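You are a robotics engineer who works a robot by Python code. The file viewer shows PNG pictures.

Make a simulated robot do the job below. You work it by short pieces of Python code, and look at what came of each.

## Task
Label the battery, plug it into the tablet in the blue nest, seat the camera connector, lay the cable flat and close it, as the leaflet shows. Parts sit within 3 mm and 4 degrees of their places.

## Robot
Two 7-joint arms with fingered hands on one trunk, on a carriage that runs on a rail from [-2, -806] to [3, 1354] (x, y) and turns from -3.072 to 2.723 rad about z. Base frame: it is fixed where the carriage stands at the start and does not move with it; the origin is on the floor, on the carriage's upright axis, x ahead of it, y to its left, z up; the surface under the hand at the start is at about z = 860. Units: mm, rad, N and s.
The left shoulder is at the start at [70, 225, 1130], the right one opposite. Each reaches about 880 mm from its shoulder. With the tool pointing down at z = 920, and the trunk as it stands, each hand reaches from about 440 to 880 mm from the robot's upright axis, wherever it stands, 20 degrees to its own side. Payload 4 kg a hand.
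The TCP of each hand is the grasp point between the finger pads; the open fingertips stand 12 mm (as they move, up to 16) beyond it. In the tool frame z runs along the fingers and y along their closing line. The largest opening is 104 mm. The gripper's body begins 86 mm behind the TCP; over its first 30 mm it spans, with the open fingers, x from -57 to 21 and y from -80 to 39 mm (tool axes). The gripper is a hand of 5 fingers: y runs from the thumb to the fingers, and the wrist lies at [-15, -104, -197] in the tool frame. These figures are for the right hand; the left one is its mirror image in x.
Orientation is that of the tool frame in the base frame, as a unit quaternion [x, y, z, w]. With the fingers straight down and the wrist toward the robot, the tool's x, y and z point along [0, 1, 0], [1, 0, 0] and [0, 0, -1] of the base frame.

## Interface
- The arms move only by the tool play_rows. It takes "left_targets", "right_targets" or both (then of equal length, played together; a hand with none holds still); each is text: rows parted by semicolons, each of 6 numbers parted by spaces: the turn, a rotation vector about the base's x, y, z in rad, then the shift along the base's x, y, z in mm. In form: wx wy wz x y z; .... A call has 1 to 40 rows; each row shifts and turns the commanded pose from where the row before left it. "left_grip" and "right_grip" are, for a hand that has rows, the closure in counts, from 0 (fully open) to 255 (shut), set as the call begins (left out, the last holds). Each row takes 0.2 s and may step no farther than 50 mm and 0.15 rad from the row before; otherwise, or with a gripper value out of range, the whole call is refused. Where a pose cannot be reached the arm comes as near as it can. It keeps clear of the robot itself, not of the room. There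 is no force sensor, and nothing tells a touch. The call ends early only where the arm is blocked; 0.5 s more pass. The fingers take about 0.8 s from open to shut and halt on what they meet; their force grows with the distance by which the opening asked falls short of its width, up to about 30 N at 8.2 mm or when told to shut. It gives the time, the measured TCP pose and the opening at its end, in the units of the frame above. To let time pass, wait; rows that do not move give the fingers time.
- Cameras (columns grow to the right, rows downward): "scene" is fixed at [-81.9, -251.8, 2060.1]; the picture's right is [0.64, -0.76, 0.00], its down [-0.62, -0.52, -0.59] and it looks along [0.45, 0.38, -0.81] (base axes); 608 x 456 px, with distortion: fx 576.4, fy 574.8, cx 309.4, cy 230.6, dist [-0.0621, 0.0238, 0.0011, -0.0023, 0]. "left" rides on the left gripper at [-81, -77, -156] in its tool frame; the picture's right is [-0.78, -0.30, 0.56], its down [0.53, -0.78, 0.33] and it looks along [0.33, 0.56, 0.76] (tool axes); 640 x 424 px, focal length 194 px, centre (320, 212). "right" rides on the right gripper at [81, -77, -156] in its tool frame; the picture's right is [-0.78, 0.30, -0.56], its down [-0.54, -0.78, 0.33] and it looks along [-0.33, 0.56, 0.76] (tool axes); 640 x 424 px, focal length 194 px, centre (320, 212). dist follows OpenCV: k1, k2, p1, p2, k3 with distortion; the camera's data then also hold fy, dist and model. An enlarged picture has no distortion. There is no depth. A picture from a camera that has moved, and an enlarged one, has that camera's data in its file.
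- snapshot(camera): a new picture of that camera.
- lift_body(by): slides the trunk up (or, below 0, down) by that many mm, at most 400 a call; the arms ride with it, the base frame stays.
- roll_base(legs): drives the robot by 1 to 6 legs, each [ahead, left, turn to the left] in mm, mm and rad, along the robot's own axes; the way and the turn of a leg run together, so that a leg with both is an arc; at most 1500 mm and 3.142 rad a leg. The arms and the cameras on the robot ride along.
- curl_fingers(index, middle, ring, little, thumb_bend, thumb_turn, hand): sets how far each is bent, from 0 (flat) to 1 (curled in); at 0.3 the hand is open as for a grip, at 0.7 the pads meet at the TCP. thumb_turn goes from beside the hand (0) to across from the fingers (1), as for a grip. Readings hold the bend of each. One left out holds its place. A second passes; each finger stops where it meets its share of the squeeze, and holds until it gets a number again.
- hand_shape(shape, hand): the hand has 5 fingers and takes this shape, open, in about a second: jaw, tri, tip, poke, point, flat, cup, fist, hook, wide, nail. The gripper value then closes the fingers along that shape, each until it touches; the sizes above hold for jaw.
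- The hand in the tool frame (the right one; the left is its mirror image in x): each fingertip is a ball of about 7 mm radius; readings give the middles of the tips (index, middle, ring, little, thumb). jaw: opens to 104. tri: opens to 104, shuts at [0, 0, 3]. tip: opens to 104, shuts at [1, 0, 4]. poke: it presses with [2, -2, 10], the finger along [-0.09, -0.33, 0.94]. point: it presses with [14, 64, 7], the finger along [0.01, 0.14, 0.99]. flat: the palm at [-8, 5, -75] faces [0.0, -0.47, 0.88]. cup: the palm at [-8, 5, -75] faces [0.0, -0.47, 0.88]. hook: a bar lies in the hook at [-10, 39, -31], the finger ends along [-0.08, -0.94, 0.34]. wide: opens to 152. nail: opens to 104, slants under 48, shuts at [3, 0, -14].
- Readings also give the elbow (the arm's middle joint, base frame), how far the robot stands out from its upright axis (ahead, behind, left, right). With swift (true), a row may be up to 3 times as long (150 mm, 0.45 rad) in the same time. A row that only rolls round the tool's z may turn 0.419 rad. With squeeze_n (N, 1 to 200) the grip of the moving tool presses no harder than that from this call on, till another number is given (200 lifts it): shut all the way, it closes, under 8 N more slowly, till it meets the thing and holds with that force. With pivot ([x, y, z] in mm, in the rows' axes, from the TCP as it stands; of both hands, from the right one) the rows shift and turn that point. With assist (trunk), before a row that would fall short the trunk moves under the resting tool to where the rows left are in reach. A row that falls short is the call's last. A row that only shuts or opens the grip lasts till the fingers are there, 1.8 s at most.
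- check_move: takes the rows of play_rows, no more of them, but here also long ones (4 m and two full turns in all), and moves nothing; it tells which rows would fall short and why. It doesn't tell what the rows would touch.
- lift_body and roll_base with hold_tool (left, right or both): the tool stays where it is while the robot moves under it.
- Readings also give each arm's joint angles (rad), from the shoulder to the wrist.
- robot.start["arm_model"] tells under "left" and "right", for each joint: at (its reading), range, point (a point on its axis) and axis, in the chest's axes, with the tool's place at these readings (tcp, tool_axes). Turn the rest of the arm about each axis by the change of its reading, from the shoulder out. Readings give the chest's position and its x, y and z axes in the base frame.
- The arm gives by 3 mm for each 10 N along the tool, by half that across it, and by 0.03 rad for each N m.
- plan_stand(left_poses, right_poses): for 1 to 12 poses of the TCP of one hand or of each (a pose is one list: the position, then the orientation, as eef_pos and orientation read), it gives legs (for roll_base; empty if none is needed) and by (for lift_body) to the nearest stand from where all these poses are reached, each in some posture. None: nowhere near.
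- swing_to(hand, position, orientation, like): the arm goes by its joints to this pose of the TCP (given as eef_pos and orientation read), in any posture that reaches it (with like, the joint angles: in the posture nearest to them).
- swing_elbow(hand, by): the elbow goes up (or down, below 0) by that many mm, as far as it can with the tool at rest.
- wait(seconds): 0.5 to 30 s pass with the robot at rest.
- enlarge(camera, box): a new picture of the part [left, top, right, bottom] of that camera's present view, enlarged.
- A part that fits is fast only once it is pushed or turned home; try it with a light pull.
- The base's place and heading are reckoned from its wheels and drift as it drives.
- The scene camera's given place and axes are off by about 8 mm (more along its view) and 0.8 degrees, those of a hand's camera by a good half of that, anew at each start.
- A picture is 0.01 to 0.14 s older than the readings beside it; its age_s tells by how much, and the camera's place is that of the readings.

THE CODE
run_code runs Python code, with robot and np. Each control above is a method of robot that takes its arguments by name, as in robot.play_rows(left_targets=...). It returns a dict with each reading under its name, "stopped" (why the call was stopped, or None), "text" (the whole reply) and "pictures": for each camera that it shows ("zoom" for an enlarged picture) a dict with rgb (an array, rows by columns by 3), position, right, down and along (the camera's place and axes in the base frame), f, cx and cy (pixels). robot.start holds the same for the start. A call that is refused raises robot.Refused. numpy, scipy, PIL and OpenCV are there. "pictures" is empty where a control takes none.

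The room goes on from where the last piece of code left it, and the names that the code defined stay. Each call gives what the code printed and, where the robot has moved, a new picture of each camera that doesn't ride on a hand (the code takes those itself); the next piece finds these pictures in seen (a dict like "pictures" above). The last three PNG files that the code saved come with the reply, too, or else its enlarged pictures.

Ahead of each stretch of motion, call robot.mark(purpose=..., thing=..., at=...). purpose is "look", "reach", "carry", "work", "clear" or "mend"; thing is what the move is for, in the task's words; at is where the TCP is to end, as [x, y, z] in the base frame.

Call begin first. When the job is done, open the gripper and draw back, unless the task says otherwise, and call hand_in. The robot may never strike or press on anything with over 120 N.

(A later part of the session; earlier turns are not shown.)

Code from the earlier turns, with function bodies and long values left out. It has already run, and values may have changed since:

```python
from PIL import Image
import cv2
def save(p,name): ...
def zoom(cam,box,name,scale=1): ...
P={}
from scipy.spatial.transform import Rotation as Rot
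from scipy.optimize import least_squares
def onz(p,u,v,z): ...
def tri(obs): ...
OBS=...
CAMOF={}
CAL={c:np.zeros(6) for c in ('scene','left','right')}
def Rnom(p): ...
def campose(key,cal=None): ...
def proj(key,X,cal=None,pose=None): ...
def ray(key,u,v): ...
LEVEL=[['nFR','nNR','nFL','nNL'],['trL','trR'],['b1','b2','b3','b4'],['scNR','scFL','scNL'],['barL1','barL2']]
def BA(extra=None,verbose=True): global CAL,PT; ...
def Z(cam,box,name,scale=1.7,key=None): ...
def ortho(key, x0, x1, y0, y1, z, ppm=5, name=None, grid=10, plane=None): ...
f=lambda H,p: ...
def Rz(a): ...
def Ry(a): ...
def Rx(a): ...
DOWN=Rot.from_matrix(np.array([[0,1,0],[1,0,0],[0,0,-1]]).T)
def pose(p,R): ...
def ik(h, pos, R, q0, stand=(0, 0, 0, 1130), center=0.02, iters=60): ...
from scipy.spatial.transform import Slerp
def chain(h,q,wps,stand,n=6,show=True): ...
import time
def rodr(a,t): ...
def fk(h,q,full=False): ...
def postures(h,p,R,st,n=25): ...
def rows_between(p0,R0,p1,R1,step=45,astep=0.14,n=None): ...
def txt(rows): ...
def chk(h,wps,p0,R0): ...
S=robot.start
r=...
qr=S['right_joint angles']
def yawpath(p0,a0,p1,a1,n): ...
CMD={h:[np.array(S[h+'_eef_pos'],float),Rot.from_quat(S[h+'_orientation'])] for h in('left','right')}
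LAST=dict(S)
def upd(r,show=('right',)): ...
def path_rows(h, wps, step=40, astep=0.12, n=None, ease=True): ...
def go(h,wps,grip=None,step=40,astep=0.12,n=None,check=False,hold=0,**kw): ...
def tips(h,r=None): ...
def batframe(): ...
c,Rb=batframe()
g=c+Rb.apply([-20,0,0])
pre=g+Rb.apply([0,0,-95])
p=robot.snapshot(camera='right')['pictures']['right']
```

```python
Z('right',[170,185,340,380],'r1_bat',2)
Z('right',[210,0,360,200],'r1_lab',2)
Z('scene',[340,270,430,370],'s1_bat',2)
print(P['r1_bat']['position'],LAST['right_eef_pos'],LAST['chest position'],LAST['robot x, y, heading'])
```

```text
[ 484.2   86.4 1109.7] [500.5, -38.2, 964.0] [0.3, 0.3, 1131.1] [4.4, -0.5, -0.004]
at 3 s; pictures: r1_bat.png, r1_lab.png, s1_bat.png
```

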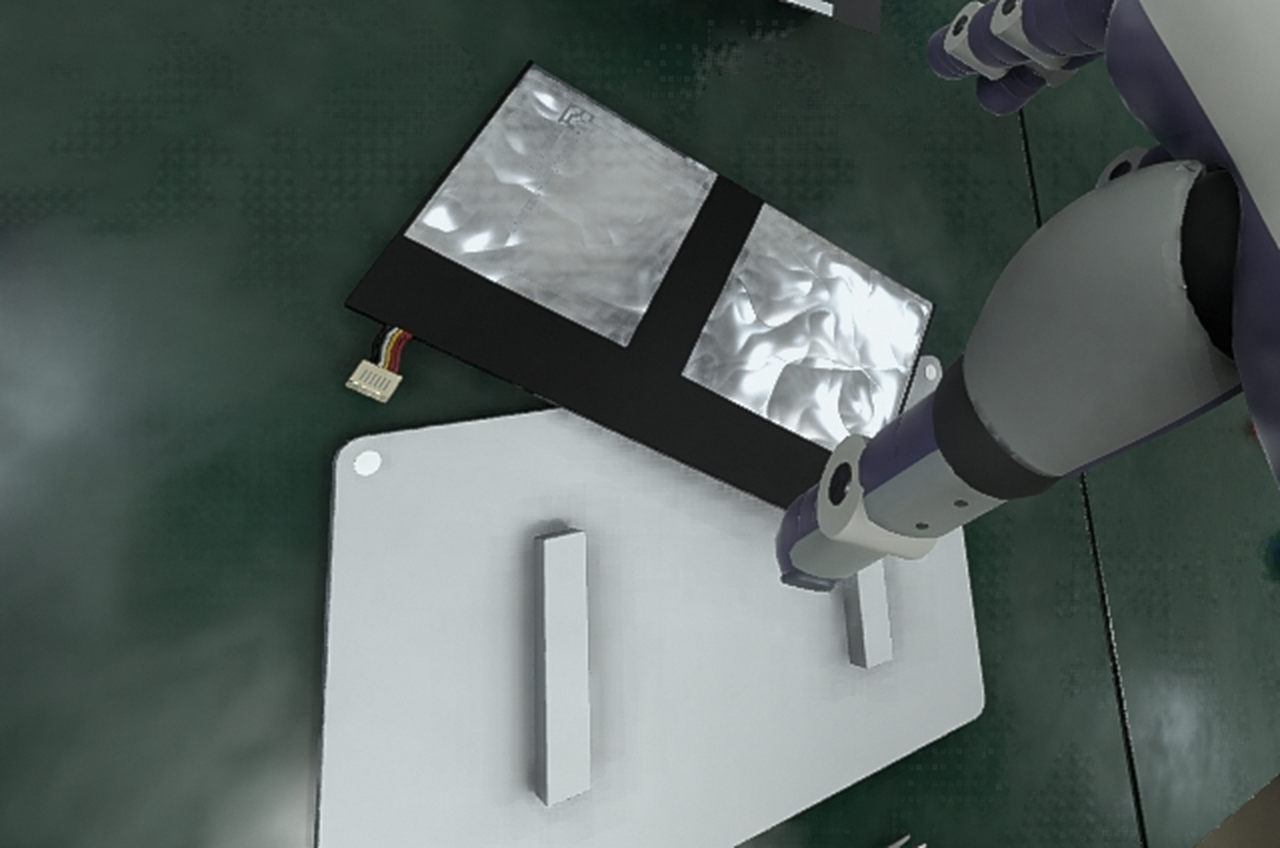

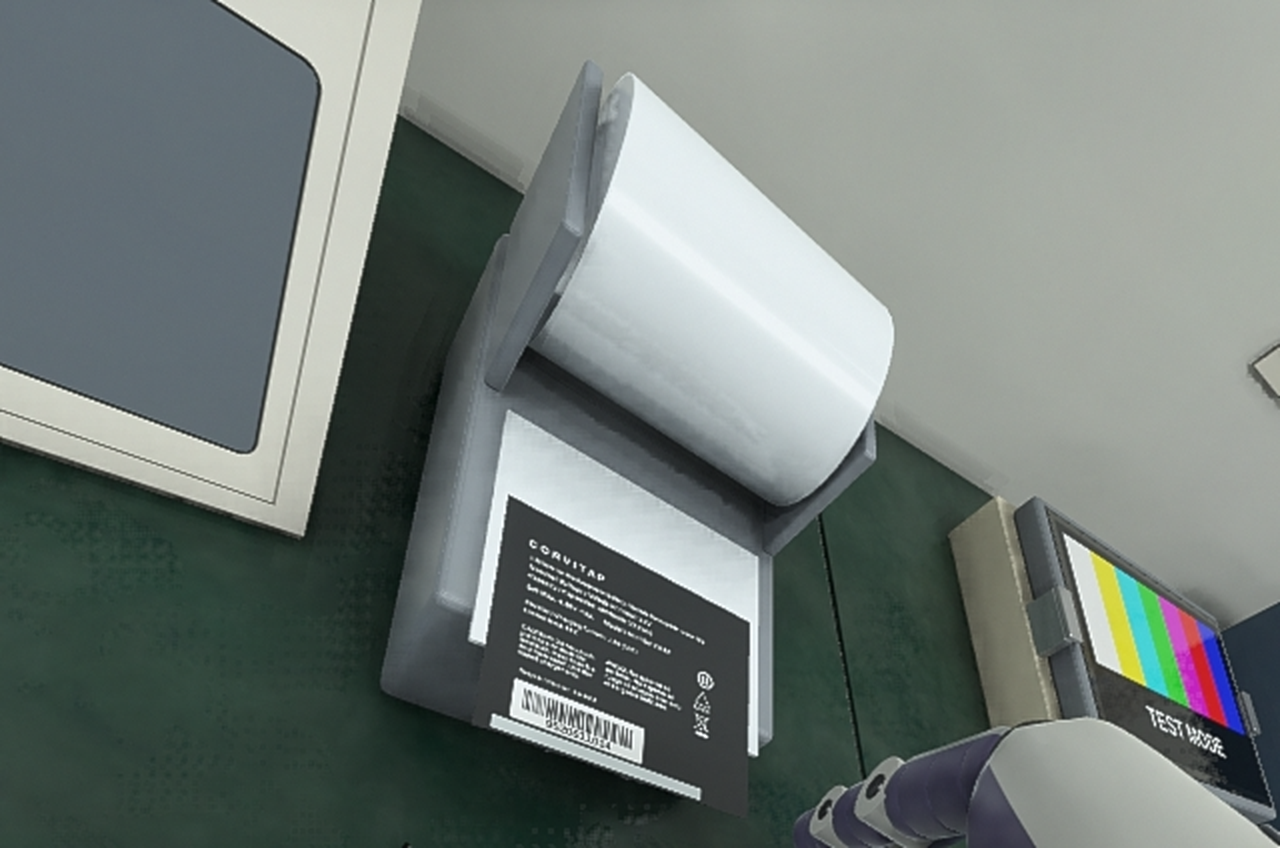

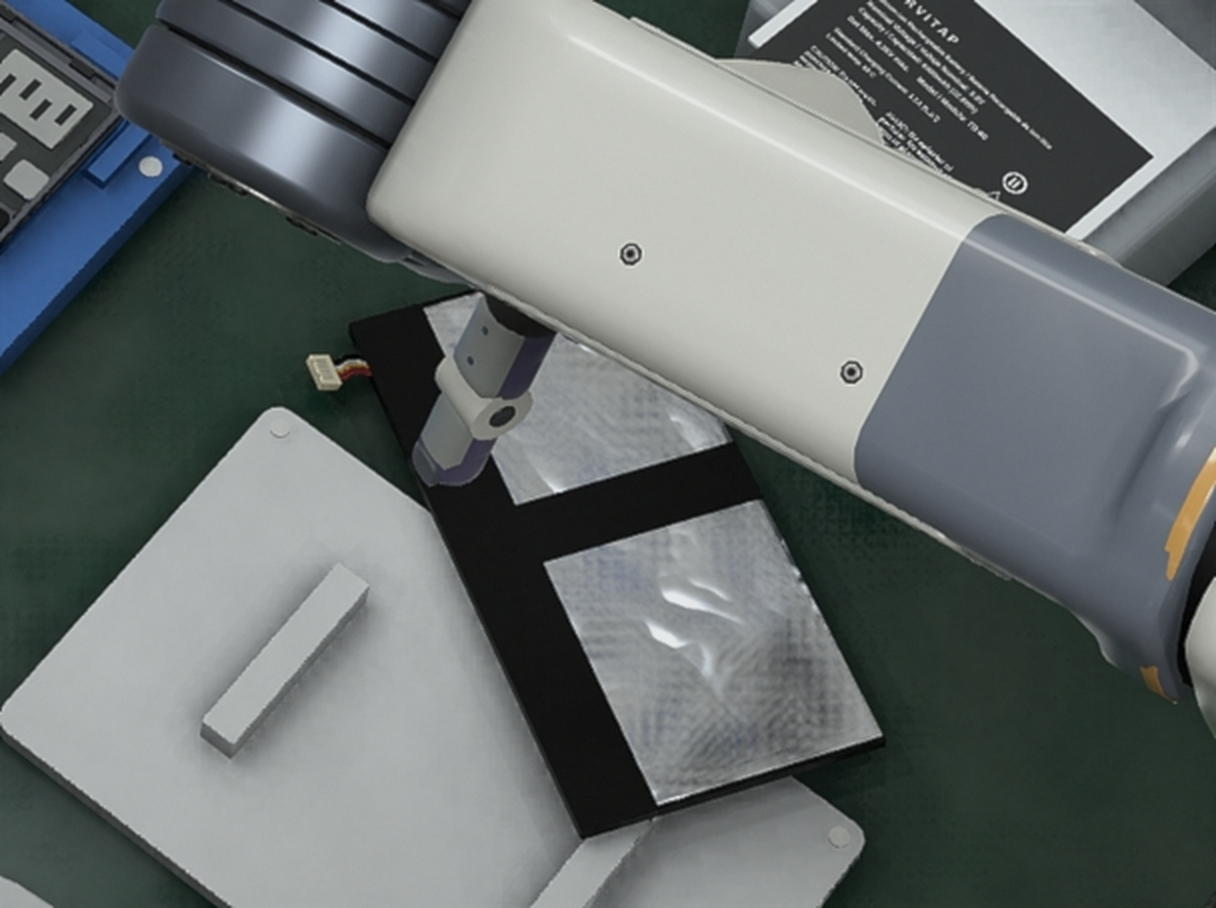

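```python
def add(key,**kw):
    for n,(u,v) in kw.items(): OBS.setdefault(n,[]).append((key,u,v))
for n in ('linNL','covNRc','covFRc','covNLc'): OBS.pop(n)
add('r1_bat',batA=(345,303),batB=(530,61),batC=(935,305),bi1=(626,346),bi2=(682,375),bo1=(718,174),bo2=(764,203),trL=(367,463),trR=(931,372),barL1=(543,539),barL2=(585,529),th1=(921,526),th2=(961,503),plug=(375,380))
add('s1_bat',th1=(471,360),th2=(485,330),nFR=(150,166),trL=(280,430),trR=(839,837),labFR=(1153,157),bi1=(517,504),bi2=(544,563))
add('r1_lab',labFL=(509,495),labFR=(749,623),labNR=(747,815),stripR=(700,800),stripL=(489,726),bcR=(641,764))
P['right1']['scale']=2;add('right1',nFR=(179,521))
GRP={};GP={};STAND={};STOFF={};CURST=0
def grp(key):
    if CAMOF[key]=='scene': return None
    if key not in GRP: GRP[key]=(CAMOF[key],)+tuple(np.round(P[key]['position'],1))+tuple(np.round(P[key]['along'],3));STAND.setdefault(key,CURST)
    return GRP[key]
for k in P: grp(k)
def campose(key,cal=None,gp=None,so=None):
    p=P[key];c=(cal or CAL)[CAMOF[key]]
    if '_R' not in p: p['_R']=Rnom(p)
    R=p['_R'];o=np.array(p['position'],float)+R@c[3:];R=R@Rot.from_rotvec(c[:3]).as_matrix()
    g=grp(key)
    if g is not None:
        d=(GP if gp is None else gp).get(g)
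        if d is not None: o=o+d[3:];R=Rot.from_rotvec(d[:3]).as_matrix()@R
        s=(STOFF if so is None else so).get(STAND[key])
        if s is not None:
            Q=rodr(np.array([0,0,1.]),s[2]);c0=np.array([450,250,0.]);o=Q@(o-c0)+c0+[s[0],s[1],0];R=Q@R
    return o,R
from scipy.sparse import lil_matrix
def BA(extra=None,verbose=True,show=None):
    global CAL,PT,GP,STOFF
    names=[n for n in OBS if len(OBS[n])>1];idx={n:i for i,n in enumerate(names)}
    X0=np.array([PT[n] if n in PT else tri(OBS[n])[0] for n in names])
    cams=['scene','left','right'];keys=sorted(set(o[0] for n in names for o in OBS[n]))
    gs=sorted(set(grp(k) for k in keys)-{None});sts=sorted(set(STAND[k] for k in keys if CAMOF[k]!='scene')-{CURST})
    by={k:(np.array([idx[n] for n in names for o in OBS[n] if o[0]==k]),np.array([o[1:] for n in names for o in OBS[n] if o[0]==k],float)) for k in keys}
    n1=18+6*len(gs);n2=n1+3*len(sts)
    def unpack(x): return {c:x[6*i:6*i+6] for i,c in enumerate(cams)},{g:x[18+6*i:24+6*i] for i,g in enumerate(gs)},{s:x[n1+3*i:n1+3*i+3] for i,s in enumerate(sts)},x[n2:].reshape(-1,3)
    cache={}
    def res(x):
        cal,gp,so,X=unpack(x);r=[];ck=x[:n2].tobytes()
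        if cache.get('k')!=ck: cache['k']=ck;cache['p']={k:campose(k,cal,gp,so) for k in keys}
        for k in keys: r.append(((proj(k,X[by[k][0]],pose=cache['p'][k])-by[k][1])/1.2).ravel())
        for c in cams:
            sr,st=(0.010,np.array([6,6,12])) if c=='scene' else (0.0055,np.array([3,3,5]))
            r+=[cal[c][:3]/sr,cal[c][3:]/st]
        for g in gs: r+=[gp[g][:3]/0.0015,gp[g][3:]/0.5]
        for s in sts: r+=[so[s]/[4,6,0.008]]
        for L in LEVEL:
            z=np.array([X[idx[n],2] for n in L if n in idx]);r.append((z-z.mean())/0.2)
        if extra: r.append(np.array(extra(dict(zip(names,X)))))
        return np.concatenate(r)
    x0=np.concatenate([CAL[c] for c in cams]+[GP.get(g,np.zeros(6)) for g in gs]+[STOFF.get(s,np.zeros(3)) for s in sts]+[X0.ravel()])
    s=least_squares(res,x0,loss='soft_l1',f_scale=2,x_scale='jac',max_nfev=25)
    CAL,GP,STOFF,X=unpack(s.x);PT.update(zip(names,X))
    cov=np.linalg.pinv(s.jac.T@s.jac);sd=np.sqrt(np.diag(cov))[n2:].reshape(-1,3)
    print('cost',round(s.cost,1),len(s.fun),'stands',STOFF)
    for c in cams: print(c,np.degrees(CAL[c][:3]),CAL[c][3:])
    for i,n in enumerate(names):
        e=[round(float(np.linalg.norm(proj(k,PT[n])-[u,v])),1) for k,u,v in OBS[n]]
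        if (show is None and verbose) or (show and any(n.startswith(a) for a in show)) or max(e)>3: print(n,PT[n],'sd',sd[i],'px',e)
t=time.time();BA(show=['bat','tr','n','lab','th']);print(time.time()-t);print(GP)
```

```text
cost 50.6 359 stands {}
scene [-0.07  1.22 -0.33] [2.95 2.19 0.49]
left [0.02 0.02 0.42] [ 0.67  0.8  -5.69]
right [-0.   -0.16  0.  ] [ 1.72  3.41 -0.72]
nFR [507.86 123.85 871.54] sd [1.81 1.7  3.05] px [0.6, 0.2, 0.8, 0.2, 0.1]
nNR [371.44 124.11 871.54] sd [1.85 1.71 3.05] px [1.2, 0.8, 0.5]
nFL [508.37 391.22 871.53] sd [2.13 2.22 3.06] px [0.6, 0.1, 0.6, 0.4]
nNL [371.78 391.42 871.52] sd [2.15 2.2  3.06] px [0.5, 0.2, 0.4, 0.5]
trL [471.75  52.68 864.21] sd [1.78 1.63 3.05] px [1.0, 0.5, 1.5, 0.7, 1.7]
trR [ 471.63 -120.09  864.39] sd [1.93 1.66 3.05] px [1.4, 0.4, 1.2, 0.3]
batA [509.3   57.95 861.66] sd [1.78 1.65 3.12] px [0.6, 0.5, 1.6, 1.0]
batB [577.1   14.97 860.88] sd [1.83 1.69 3.17] px [0.1, 1.0, 1.3, 0.3]
batC [ 494.2  -115.67  877.5 ] sd [1.91 1.67 3.05] px [0.6, 0.8, 1.0, 0.6]
batD [426.3  -73.32 876.01] sd [1.87 1.64 3.14] px [0.3, 0.2]
labFL [666.76   1.8  918.73] sd [1.88 1.78 3.16] px [0.3, 1.5, 1.1, 0.2]
labNR [576.5  -72.53 917.73] sd [1.84 1.68 3.05] px [1.5, 1.6, 0.2, 1.0, 2.8]
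labFR [652.81 -84.96 918.3 ] sd [1.91 1.76 3.12] px [0.5, 0.6, 0.3, 0.9]
labNL [589.85  14.59 918.43] sd [1.77 1.7  3.09] px [1.5, 3.0]
th1 [453.5   -4.38 995.84] sd [1.73 1.6  2.84] px [0.3, 0.4]
th2 [ 457.15   -4.7  1005.68] sd [1.72 1.6  2.83] px [0.4, 0.6]
1.943451166152954
{('left', np.float64(322.3), np.float64(263.7), np.float64(1292.7), np.float64(0.556), np.float64(0.335), np.float64(-0.761)): array([ 0.  ,  0.  , -0.  , -0.05, -0.02,  0.02]), ('right', np.float64(446.0), np.float64(10.0), np.float64(1342.6), np.float64(0.556), np.float64(-0.333), np.float64(-0.762)): array([-0.  , -0.  , -0.  ,  0.2 , -0.19, -0.06]), ('right', np.float64(484.2), np.float64(86.4), np.float64(1109.7), np.float64(0.261), np.float64(-0.645), np.float64(-0.719)): array([ 0.  ,  0.  ,  0.  , -0.15,  0.24,  0.05])}
at 3 s; pictures: none, as the robot has not moved
```

```python
def overlay(key,name,balls=(),lines=(),pts=(),r=7):
    p=P[key];s=p.get('scale',1);im=np.array(Image.fromarray(np.asarray(p['rgb']).astype(np.uint8)).resize((int(p['rgb'].shape[1]*s),int(p['rgb'].shape[0]*s)),Image.LANCZOS))
    o,R=campose(key)
    for b in balls:
        d=b-o;d/=np.linalg.norm(d);a=np.cross(d,[0,0,1.]);a/=np.linalg.norm(a);c=np.cross(d,a);t=np.linspace(0,2*np.pi,40)[:,None]
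        cv2.polylines(im,[(proj(key,b+r*(a*np.cos(t)+c*np.sin(t)))*8-4).astype(np.int32)],True,(255,0,0),1,cv2.LINE_AA,3)
    for L in lines: cv2.polylines(im,[(proj(key,np.array(L))*8-4).astype(np.int32)],True,(255,0,255),1,cv2.LINE_AA,3)
    for x in pts:
        u=proj(key,x);cv2.drawMarker(im,(int(u[0]),int(u[1])),(0,255,0),cv2.MARKER_CROSS,10,1)
    Image.fromarray(im).save(name+'.png')
def box_around(cam,X,w=40):
    # box of the camera's present view around a base-frame point
    p=robot.snapshot(camera=cam)['pictures'][cam];P['_t']=p;CAMOF['_t']=cam;GRP.pop('_t',None);STAND['_t']=CURST
    u=proj('_t',X);H,W=p['rgb'].shape[:2]
    if cam=='scene':
        n=(u-[p['cx'],p['cy']])/p['f'];r2=n@n;u=n*(1-0.0621*r2+0.0238*r2*r2)*p['f']+[p['cx'],p['cy']]
    h=w*H/W
    l=int(np.clip(u[0]-w,0,W-2*w));t=int(np.clip(u[1]-h,0,H-2*h))
    return [l,t,int(l+2*w),int(t+2*h)]
def ZA(cam,X,name,w=55,scale=2):
    GRP.pop(name,None);STAND[name]=CURST
    return Z(cam,box_around(cam,X,w),name,scale)
T=tips('right');print(T)
Rm=Rot.from_quat(LAST['right_orientation']);print(Rm.inv().apply(np.array([PT['th1'],PT['th2']])-LAST['right_eef_pos']))
ZA('right',T[0],'r1_idx',54);overlay('r1_idx','r1_idx',T)
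ZA('right',T[4],'r1_th',54);overlay('r1_th','r1_th',T)
ZA('left',T[4]*.5+T[0]*.5,'l1_hand',80);overlay('l1_hand','l1_hand',T)
```

```text
[[ 554.46  -61.56  960.07]
 [ 546.04  -77.27  961.18]
 [ 484.24  -50.45 1022.55]
 [ 476.77  -59.66 1029.35]
 [ 449.     -6.86  961.16]]
[[  0.49 -57.51 -32.53]
 [  1.16 -54.17 -42.47]]
at 3 s; pictures: r1_idx.png, r1_th.png, l1_hand.png
```

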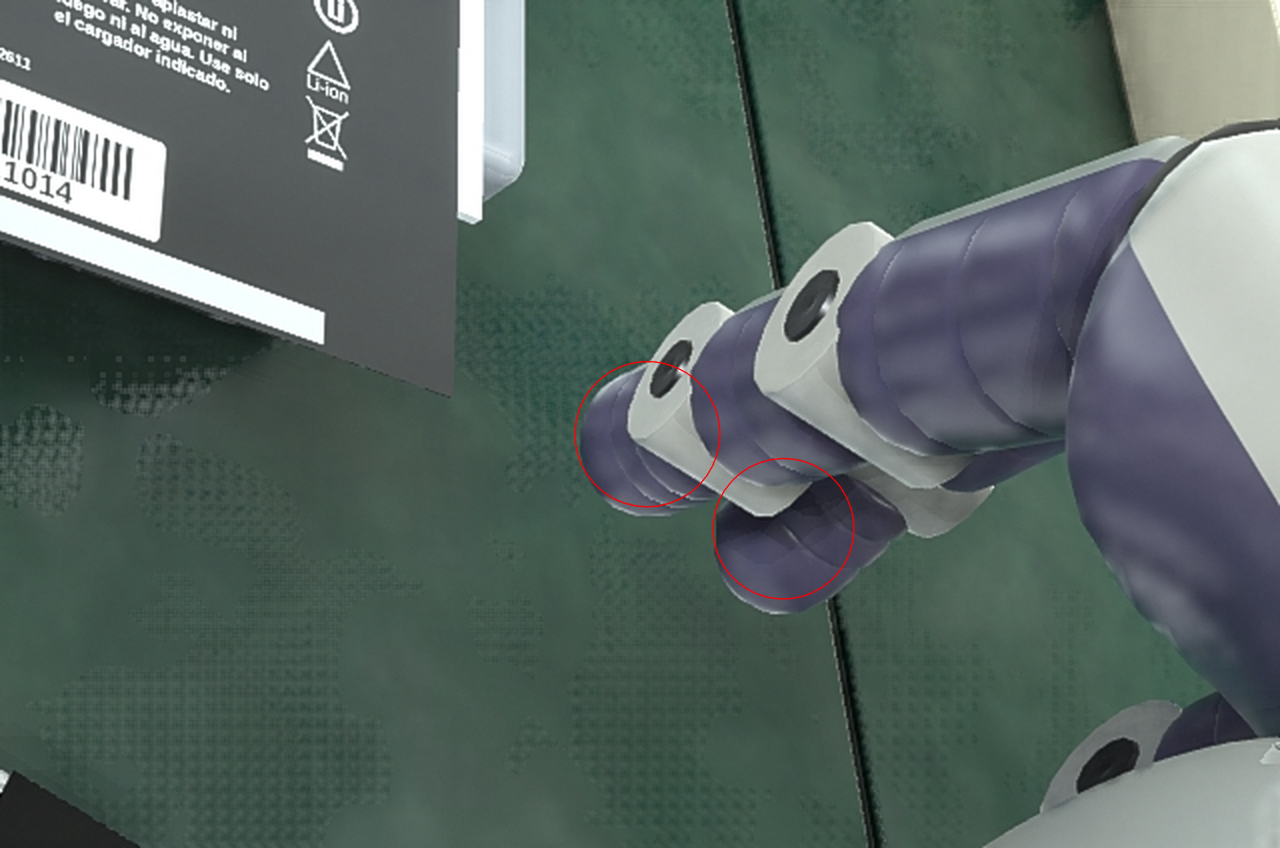

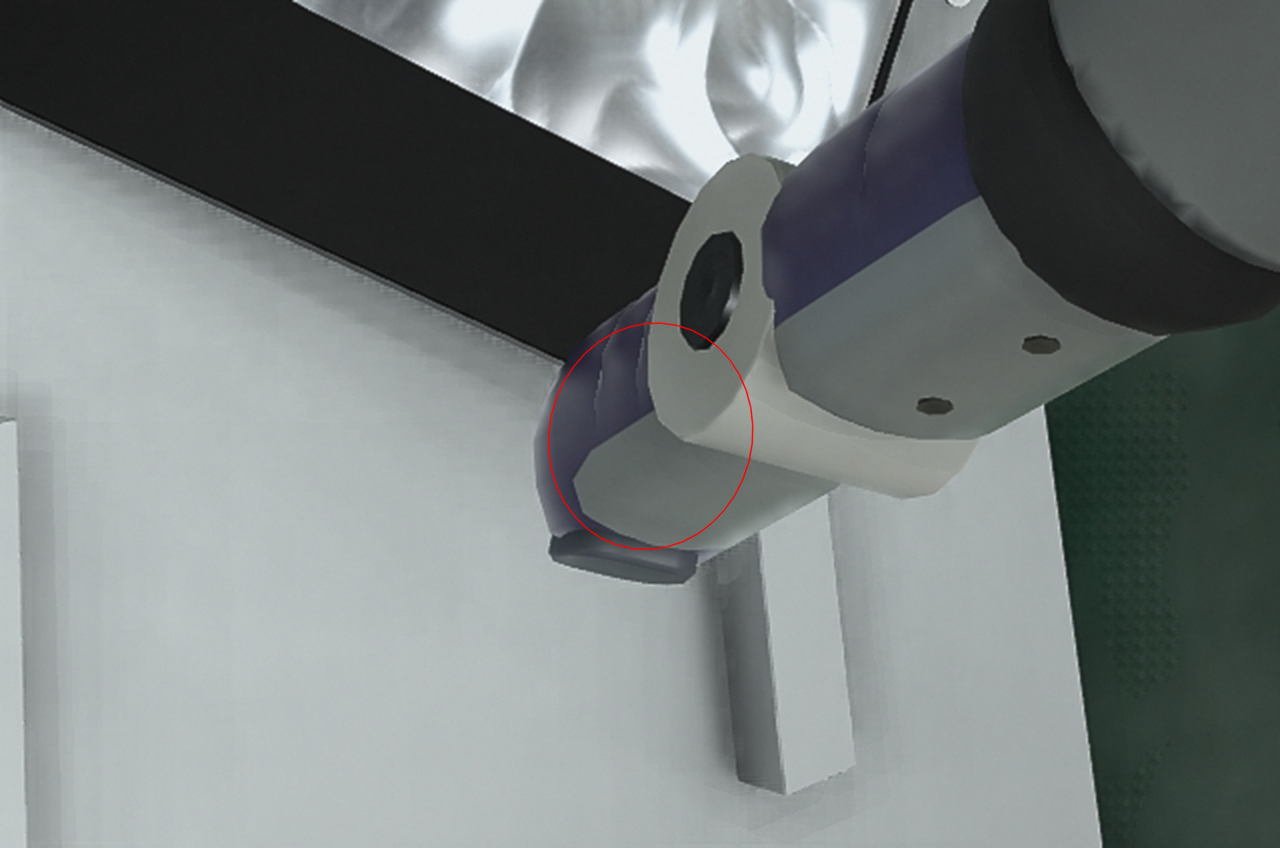

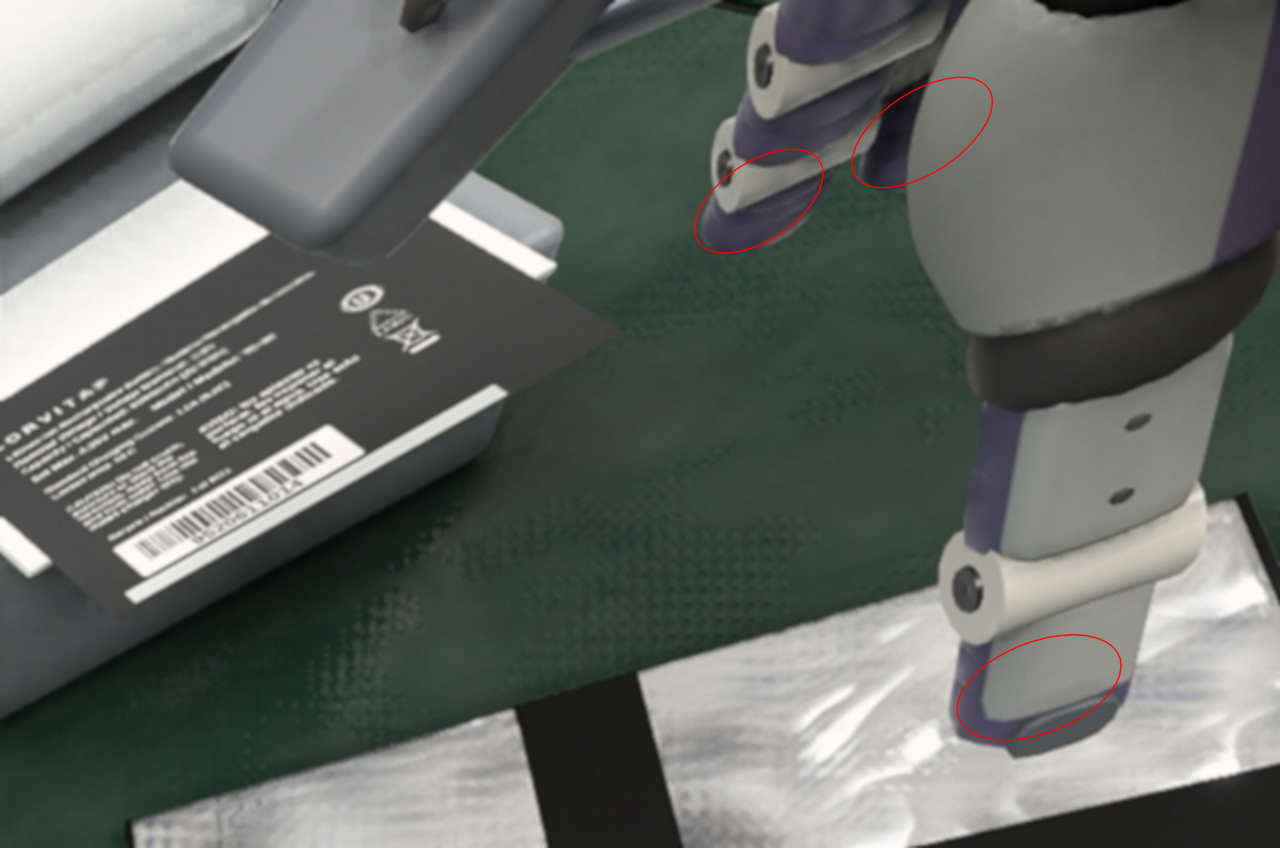

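```python
PRI={}
add('r1_idx',k_i1=(651,443),k_m1=(785,541));add('r1_th',k_t1=(648,444),th1=(934,406),th2=(1041,345));add('l1_hand',k_i1=(762,201),k_t1=(1040,692),th1=(1121,496),th2=(1137,422),labNR=(623,330))
OBS['k_m1']*=2
for n,i in (('k_i1',0),('k_m1',1),('k_t1',4)): PRI[n]=(T[i].copy(),0.8);PT[n]=T[i].copy()
def ext(D): return np.concatenate([(D[n]-v[0])/v[1] for n,v in PRI.items() if n in D])
BA(ext,show=['bat','tr','n','k_'])
c,Rb=batframe();g=c+Rb.apply([-20,0,0]);print(c,g,Rb.as_matrix())
ERR={'right':np.array(LAST['right_eef_pos'])-CMD['right'][0],'left':np.zeros(3)}
tgt=g+Rb.apply([0,0,-28])
go('right',[(tgt-ERR['right'],Rb)],grip=14,step=25)
print('want',tgt);T=tips('right');print(T, Rb.inv().apply(T-g))
```

```text
cost 53.6 396 stands {}
scene [-0.01  1.23 -0.38] [3.16 3.13 1.34]
left [-0.01 -0.03  0.42] [ 0.7  -0.08 -5.77]
right [ 0.03 -0.07 -0.05] [ 1.32  2.71 -0.83]
nFR [508.54 123.79 872.02] sd [0.82 0.81 1.02] px [0.6, 0.2, 0.8, 0.3, 0.2]
nNR [372.22 123.96 872.02] sd [0.87 0.91 1.02] px [1.2, 0.7, 0.4]
nFL [508.92 391.03 872.01] sd [1.6  1.5  1.04] px [0.6, 0.1, 0.5, 0.4]
nNL [372.37 391.08 872.  ] sd [1.6  1.53 1.04] px [0.5, 0.3, 0.6, 0.5]
trL [472.51  52.69 864.72] sd [0.65 0.71 0.93] px [1.0, 0.4, 1.4, 0.6, 1.8]
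trR [ 472.48 -119.97  864.9 ] sd [0.63 0.77 0.94] px [1.4, 0.4, 1.3, 0.2]
batA [510.02  57.98 862.19] sd [0.67 0.72 1.09] px [0.6, 0.5, 1.6, 1.0]
batB [577.8   15.08 861.38] sd [0.7  0.76 1.1 ] px [0.1, 1.0, 1.3, 0.5]
batC [ 495.06 -115.54  877.94] sd [0.61 0.78 0.95] px [0.6, 0.8, 1.0, 0.5]
batD [427.13 -73.24 876.43] sd [0.63 0.76 1.29] px [0.3, 0.2]
labNL [590.46  14.76 919.01] sd [0.72 0.79 1.03] px [1.5, 3.1]
dispTopL [774.73  -5.67 976.02] sd [1.3  1.19 1.28] px [1.8, 3.3]
k_i1 [554.44 -61.48 960.47] sd [0.53 0.61 0.64] px [0.7, 0.8]
k_m1 [545.77 -77.37 961.17] sd [0.52 0.66 0.63] px [0.0, 0.0]
k_t1 [449.13  -6.78 960.79] sd [0.54 0.6  0.63] px [0.7, 0.8]
[502.5  -28.93 869.48] [491.86 -45.75 871.46] [[ 0.53  0.85 -0.05]
 [ 0.84 -0.53 -0.09]
 [-0.1   0.   -1.  ]]
right t 4.1 pos [490.4 -41.1 900.4] err [-1.11 -1.06  1.26] rerr deg [-0.08 -0.06  0.42] gap 97.5 
  q [ 1.81  0.23 -1.91  1.91 -1.92  1.69 -0.95] bend [0.32, 0.33, 0.95, 0.96, 0.32, 0.97] 
  tips [[9.5, 54.8, 4.6], [-8.8, 56.0, 4.1], [-24.8, -6.8, -56.4], [-36.0, -7.1, -62.0], [0.0, -56.9, 1.8]]
want [493.23 -43.34 899.33]
[[541.72 -62.42 895.23]
 [533.13 -78.46 897.55]
 [474.24 -53.5  958.94]
 [468.36 -62.31 965.63]
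 [442.   -11.21 898.24]] [[ 10.15  51.16 -24.65]
 [ -8.14  52.49 -25.16]
 [-24.54 -10.34 -85.52]
 [-35.74 -10.58 -91.13]
 [ -0.13 -60.48 -27.19]]
at 4 s; pictures: scene
```

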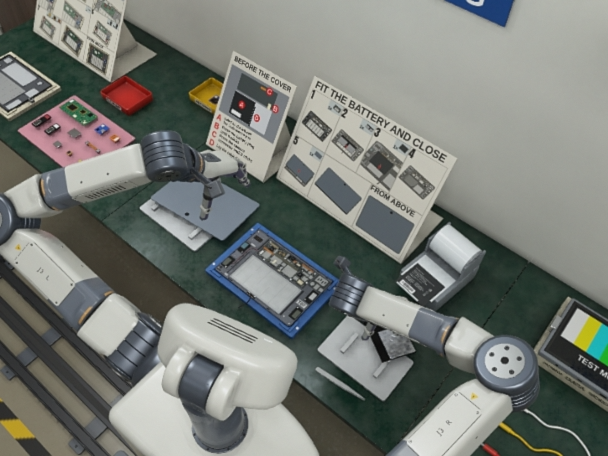

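```python
r=robot.snapshot(camera='right');print(r['text'])
Z('right',[170,180,350,370],'r2_bat',2)
Bc=np.array([PT['bat'+k] for k in 'ABCD'])
overlay('r2_bat','a',T,[Bc])
ZA('left',g,'l2_hand',80);overlay('l2_hand','b',T,[Bc])
```

```text
taken
at 4 s; pictures: a.png, l2_hand.png, b.png
```

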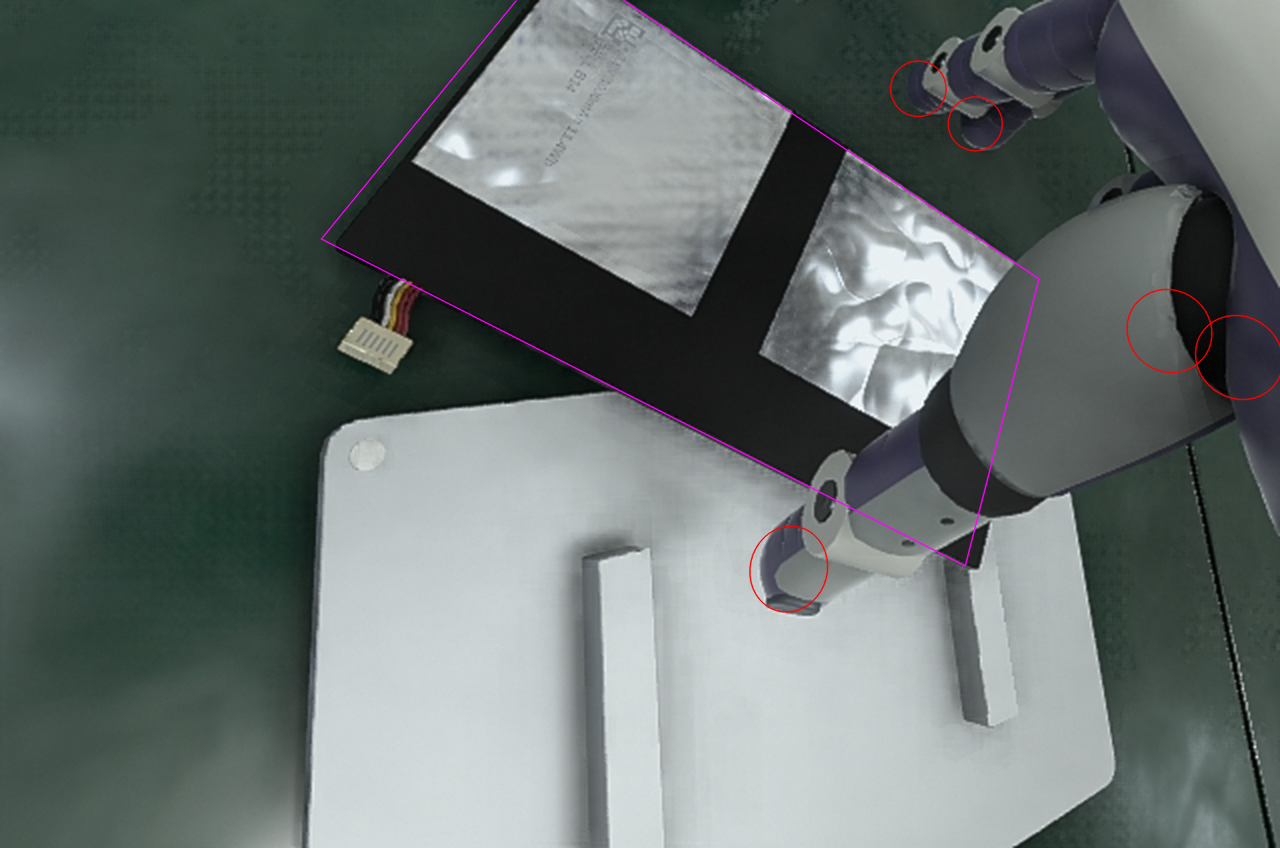

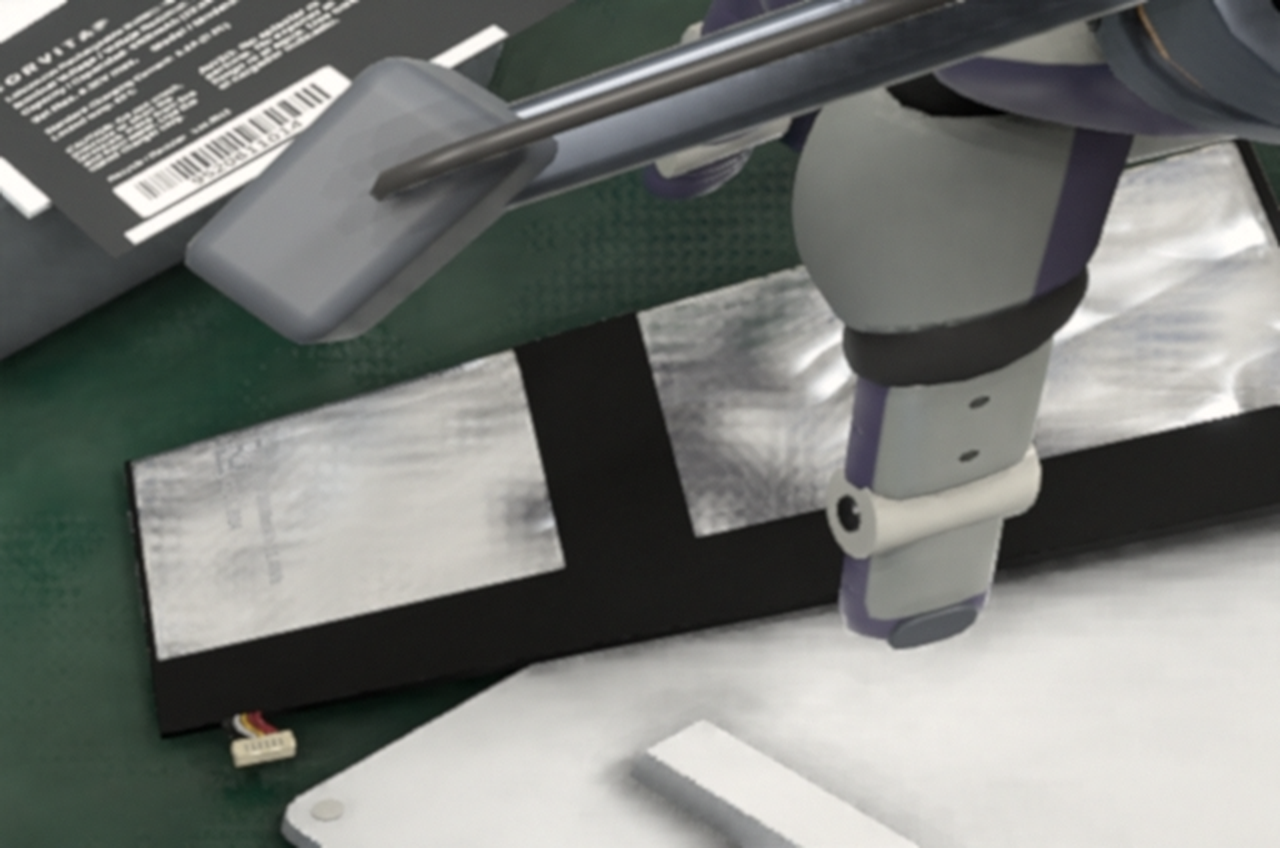

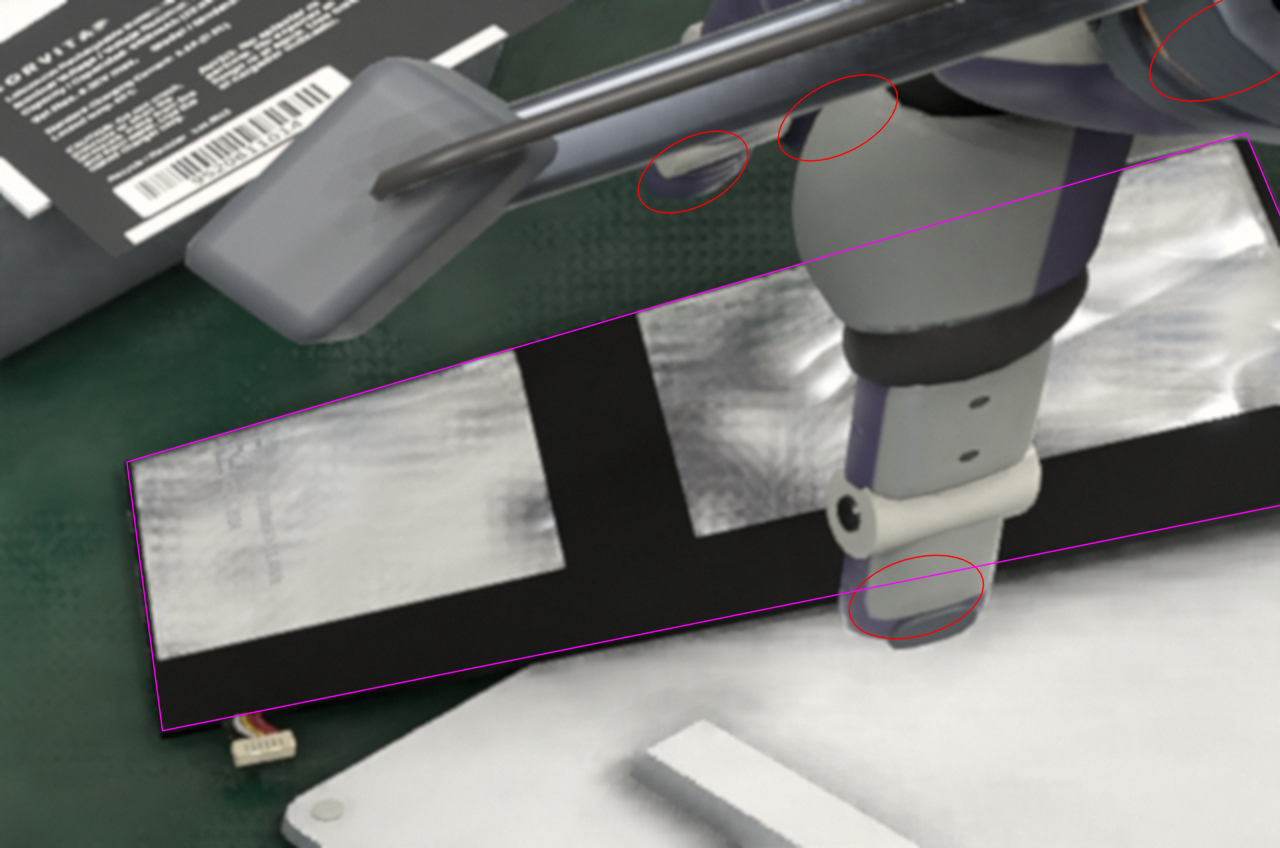

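```python
def tcp_from_cam(p,h):
    sx=1 if h=='right' else -1
    M=np.array([[-0.78*1,0.30*sx,-0.56*sx],[-0.54*sx,-0.78,0.33],[-0.33*sx,0.56,0.76]]).T
    return M
R0=Rot.from_quat(S['right_orientation']);Mc=R0.as_matrix().T@Rnom(P['right0']);oc=R0.inv().apply(P['right0']['position']-np.array(S['right_eef_pos']));print(Mc,oc)
for k in ('right0','r_t','right1','r1_bat','r1_lab','r1_idx','r1_th','r2_bat'):
    Rt=Rnom(P[k])@Mc.T;print(k,P[k]['position'],'tcp',P[k]['position']-Rt@oc,Rot.from_matrix(Rt).as_quat().round(4).tolist(),P[k].get('age_s'))
print(LAST['right_eef_pos'],LAST['right_orientation'],CMD['right'][0])
for i in range(3):
    p=robot.snapshot(camera='right')['pictures']['right'];print(p['position'],p['along'].tolist())
p,Rm=fk('right',LAST['right_joint angles']);print(p+LAST['chest position'],LAST['chest position'],LAST['chest axes'])
```

```text
[[-0.78 -0.54 -0.33]
 [ 0.3  -0.78  0.56]
 [-0.56  0.33  0.76]] [  80.   -78.2 -156.6]
right0 [ 446.    10.  1342.6] tcp [ 524.2  -70.  1186. ] [0.7071, 0.7071, 0.0, 0.0] 0.042
r_t [ 446.    10.  1342.6] tcp [ 524.2  -70.  1186. ] [0.7071, 0.7071, 0.0, 0.0] 0.042
right1 [ 484.2   86.4 1109.7] tcp [501.04 -36.76 962.78] [0.8735, 0.4841, -0.0425, 0.0286] 0.021
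r1_bat [ 484.2   86.4 1109.7] tcp [501.04 -36.76 962.78] [0.8735, 0.4841, -0.0425, 0.0286] 0.021
r1_lab [ 484.2   86.4 1109.7] tcp [501.04 -36.76 962.78] [0.8735, 0.4841, -0.0425, 0.0286] 0.021
r1_idx [ 484.2   86.4 1109.7] tcp [501.04 -36.76 962.78] [0.8735, 0.4841, -0.0425, 0.0286] 0.021
r1_th [ 484.2   86.4 1109.7] tcp [501.04 -36.76 962.78] [0.8735, 0.4841, -0.0425, 0.0286] 0.021
r2_bat [ 475.1   79.6 1046.4] tcp [491.82 -43.35 899.28] [0.8733, 0.4844, -0.0427, 0.0277] 0.046
[490.4, -41.1, 900.4] [0.873, 0.485, -0.042, 0.027] [491.51 -40.04 899.14]
[ 475.1   79.6 1046.4] [0.26, -0.6434, -0.72]
[ 475.1   79.6 1046.4] [0.26, -0.6434, -0.72]
[ 475.1   79.6 1046.4] [0.26, -0.6434, -0.72]
[491.27 -40.69 900.63] [0.3, 0.5, 1131.1] [[1.0, 0.0, 0.0], [0.0, 1.0, 0.0], [0.0, 0.0, 1.0]]
at 4 s; pictures: none, as the robot has not moved
```

```python
OC={'right':np.array([81,-77,-156.]),'left':np.array([-81,-77,-156.])}
MC={h:Rot.from_quat(S[h+'_orientation']).as_matrix().T@Rnom(P[h+'0']) for h in OC}
def fix(k,reads):
    h=CAMOF[k];p=P[k]
    if h=='scene': return
    p.setdefault('pos0',np.array(p['position'],float));Rt=Rnom(p)@MC[h].T
    t=np.mean([p['pos0']-Rt@OC[h]]+[np.array(x,float) for x in reads],0);p['position']=t+Rt@OC[h];p['tcp']=t;p['Rt']=Rt;GRP.pop(k,None)
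for k in P:
    if k=='_t' or CAMOF[k]=='scene': continue
    if CAMOF[k]=='left': fix(k,[S['left_eef_pos'],[399.5,344.4,1137.5]])
    elif k.startswith('r1') or k=='right1': fix(k,[[500.5,-38.2,964.0],[498.6,-35.4,964.2]])
    elif k.startswith('r2'): fix(k,[[490.4,-41.1,900.4],[491.3,-40.5,899.5]])
    else: fix(k,[S['right_eef_pos'],[524,-70.8,1186.7]])
GP={}
INCONTACT={'left':False,'right':False}
def Z(cam,box,name,scale=2,key=None):
    p=zoom(cam,box,name+'.png',scale); p['scale']=scale; P[name]=p; CAMOF[name]=cam;STAND[name]=CURST
    if cam!='scene': fix(name,[LAST[cam+'_eef_pos']]+([] if INCONTACT[cam] else [CMD[cam][0]]))
    return p
TOOLOBS=[('r1_idx',651,443,[9.2,58.1,3.5]),('r1_idx',785,541,[-8.6,59.3,4.2]),('r1_th',648,444,[-0.3,-59.8,1.8])]
def toolproj(k,x,cal):
    h=CAMOF[k];p=P[k];c=cal[h];q=Rot.from_rotvec(c[:3]).inv().apply(MC[h].T@(np.array(x)-OC[h])-c[3:]);s=p['scale']
    return np.array([(q[0]/q[2]*p['f']+p['cx'])*s,(q[1]/q[2]*p['f']+p['cy'])*s]),np.linalg.norm(q)/(p['f']*s)
import inspect
def BA(extra=None,verbose=False,show=None):
    global CAL,PT,GP,STOFF
    names=[n for n in OBS if len(OBS[n])>1];idx={n:i for i,n in enumerate(names)}
    X0=np.array([PT[n] if n in PT else tri(OBS[n])[0] for n in names])
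    cams=['scene','left','right'];keys=sorted(set(o[0] for n in names for o in OBS[n]))
    gs=sorted(set(grp(k) for k in keys)-{None});sts=sorted(set(STAND[k] for k in keys if CAMOF[k]!='scene')-{CURST})
    by={k:(np.array([idx[n] for n in names for o in OBS[n] if o[0]==k]),np.array([o[1:] for n in names for o in OBS[n] if o[0]==k],float)) for k in keys}
    n1=18+6*len(gs);n2=n1+3*len(sts)
    def unpack(x): return {c:x[6*i:6*i+6] for i,c in enumerate(cams)},{g:x[18+6*i:24+6*i] for i,g in enumerate(gs)},{s:x[n1+3*i:n1+3*i+3] for i,s in enumerate(sts)},x[n2:].reshape(-1,3)
    cache={}
    def res(x):
        cal,gp,so,X=unpack(x);r=[];ck=x[:n2].tobytes()
        if cache.get('k')!=ck:
            cache['k']=ck;cache['p']={k:campose(k,cal,gp,so) for k in keys};t=[]
            for k,u,v,xt in TOOLOBS:
                uv,mm=toolproj(k,xt,cal);t.append((uv-[u,v])*mm/0.7)
            cache['t']=t
        for k in keys: r.append(((proj(k,X[by[k][0]],pose=cache['p'][k])-by[k][1])/1.2).ravel())
        r+=cache['t']
        for c in cams:
            sr,st=(0.010,np.array([6,6,12])) if c=='scene' else (0.0055,np.array([3,3,5]))
            r+=[cal[c][:3]/sr,cal[c][3:]/st]
        for g in gs: r+=[gp[g][:3]/0.002,gp[g][3:]/0.8]
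        for s in sts: r+=[so[s]/[4,6,0.008]]
        for L in LEVEL:
            z=np.array([X[idx[n],2] for n in L if n in idx]);r.append((z-z.mean())/0.2)
        for n,v in PRI.items():
            if n in idx: r.append((X[idx[n]]-v[0])/v[1])
        if extra: r.append(np.array(extra(dict(zip(names,X)))))
        return np.concatenate(r)
    x0=np.concatenate([CAL[c] for c in cams]+[GP.get(g,np.zeros(6)) for g in gs]+[STOFF.get(s,np.zeros(3)) for s in sts]+[X0.ravel()])
    s=least_squares(res,x0,loss='soft_l1',f_scale=2,x_scale='jac',max_nfev=25)
    CAL,GP,STOFF,X=unpack(s.x);PT.update(zip(names,X))
    cov=np.linalg.pinv(s.jac.T@s.jac);sd=np.sqrt(np.diag(cov))[n2:].reshape(-1,3)
    print('cost',round(s.cost,1),len(s.fun),'stands',STOFF)
    for c in cams: print(c,np.degrees(CAL[c][:3]),CAL[c][3:])
    for i,n in enumerate(names):
        e=[round(float(np.linalg.norm(proj(k,PT[n])-[u,v])),1) for k,u,v in OBS[n]]
        if verbose or (show and any(n.startswith(a) for a in show)) or max(e)>3.5: print(n,PT[n],'sd',sd[i],'px',e)
def truetcp(k):
    # tool pose of a hand camera's picture after the fit
    h=CAMOF[k];o,R=campose(k);c=CAL[h];Rn=R@Rot.from_rotvec(c[:3]).inv().as_matrix();on=o-Rn@c[3:];Rt=Rn@MC[h].T
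    return on-Rt@OC[h],Rot.from_matrix(Rt)
PRI={};OBS.pop('k_m1')
add('r2_bat',batA=(337,244),bi1=(693,316),bi2=(759,352),bo1=(791,112),bo2=(846,149),trL=(367,455),batD=(978,569),barL1=(598,560),barL2=(650,548))
BA(show=['bat','tr','n','k_'])
for k in ('r_t','r1_bat','r2_bat','l_t'): print(k,P[k]['tcp'],truetcp(k)[0])
c,Rb=batframe();g=c+Rb.apply([-20,0,0]);print(c,g)
t,Rt=truetcp('r2_bat');print(Rb.inv().apply(Rt.apply(LAST['right_fingertips'])+t-g),CMD['right'][0])
```

```text
cost 56.8 413 stands {}
scene [-0.06  1.16 -0.36] [3.22 2.33 3.  ]
left [-0.09 -0.05  0.42] [ 0.76  0.86 -5.33]
right [ 0.02 -0.19 -0.06] [ 0.34  3.55 -1.07]
nFR [507.37 124.88 871.78] sd [0.95 0.99 1.64] px [0.6, 0.2, 0.7, 0.2, 0.2]
nNR [371.21 125.   871.8 ] sd [0.98 1.09 1.64] px [1.2, 0.8, 0.4]
nFL [507.63 391.82 871.78] sd [1.65 1.62 1.65] px [0.6, 0.1, 0.5, 0.4]
nNL [371.27 391.87 871.78] sd [1.63 1.66 1.65] px [0.4, 0.3, 0.5, 0.4]
trL [471.44  53.79 864.37] sd [0.8  0.96 1.57] px [1.2, 0.5, 1.7, 0.4, 1.5, 0.7]
trR [ 471.49 -118.61  864.53] sd [0.83 1.17 1.57] px [1.4, 0.5, 1.0, 0.3]
batA [508.89  59.12 861.82] sd [0.83 0.96 1.69] px [0.6, 0.5, 1.6, 1.0, 0.3]
batB [576.63  16.33 860.91] sd [0.91 1.01 1.7 ] px [0.1, 1.0, 1.3, 0.4]
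batC [ 494.07 -114.19  877.44] sd [0.81 1.16 1.56] px [0.7, 0.8, 1.0, 0.5]
batD [425.99 -72.03 877.39] sd [0.79 1.12 1.54] px [1.1, 1.3, 0.6]
k_i1 [552.37 -58.39 961.82] sd [1.14 1.84 2.07] px [0.2, 0.3]
k_t1 [448.2   -5.62 960.43] sd [0.7  1.01 1.39] px [0.6, 0.8]
r_t [ 523.73  -70.6  1186.43] [ 524.01  -71.11 1186.46]
r1_bat [499.54 -36.84 963.89] [499.21 -36.69 963.59]
r2_bat [490.67 -41.7  899.96] [490.9  -41.23 900.19]
l_t [ 399.34  344.84 1137.21] [ 399.33  344.86 1136.89]
[501.4  -27.69 869.39] [490.76 -44.51 871.45]
[[  9.68  53.02 -25.  ]
 [ -8.62  54.32 -25.47]
 [-25.11  -9.16 -85.12]
 [-36.33  -9.47 -90.69]
 [ -0.45 -58.65 -26.35]] [491.51 -40.04 899.14]
at 4 s; pictures: none, as the robot has not moved
```

```python
Rg=Rb*Rx(-1.2)
print(Rg.apply([0,-47,0])[2]-Rb.apply([0,-47,0])[2])
tg=CMD['right'][0]+Rb.apply([0,2.0,23.5])
go('right',[(tg,Rg)],step=10)
print(Rb.inv().apply(tips('right')-g))
r=go('right',[(tg,Rg)],grip=255,n=1,squeeze_n=12)
print(Rb.inv().apply(tips('right')-g))
INCONTACT['right']=True
Z('right',[170,140,400,370],'r3_bat',2);ZA('left',g,'l3_hand',70)
```

```text
-0.9790821293743069
right t 5.3 pos [492.8 -43.4 877.2] err [ 0.99 -0.31  1.45] rerr deg [ 0.02 -0.03  0.12] gap 97.5 
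  q [ 1.77  0.22 -1.95  1.9  -1.96  1.67 -0.92] bend [0.32, 0.33, 0.95, 0.96, 0.32, 0.97] 
  tips [[9.5, 54.8, 4.6], [-8.8, 56.0, 4.1], [-24.8, -6.8, -56.4], [-36.0, -7.1, -62.0], [0.0, -56.9, 1.8]]
[[ 11.03  55.97  -2.52]
 [ -7.27  57.19  -3.03]
 [-23.43  -6.86 -62.16]
 [-34.63  -7.26 -67.75]
 [  1.31 -55.75  -2.91]]
right t 7.5 pos [492.1 -43.8 877.7] err [ 0.29 -0.71  1.95] rerr deg [-0.03  0.07  0.21] gap 86.9 
  q [ 1.77  0.22 -1.95  1.9  -1.96  1.67 -0.92] bend [0.38, 0.45, 0.98, 0.99, 0.34, 0.98] 
  tips [[6.6, 47.5, 6.5], [-7.7, 39.7, 4.2], [-24.7, -7.4, -59.6], [-35.7, -7.3, -65.2], [-0.4, -49.9, 4.3]]
[[  7.43  48.32  -0.83]
 [ -6.9   40.53  -2.98]
 [-24.    -7.81 -65.82]
 [-35.    -7.79 -71.43]
 [  0.07 -49.08  -1.03]]
at 7 s; pictures: scene, r3_bat.png, l3_hand.png
```

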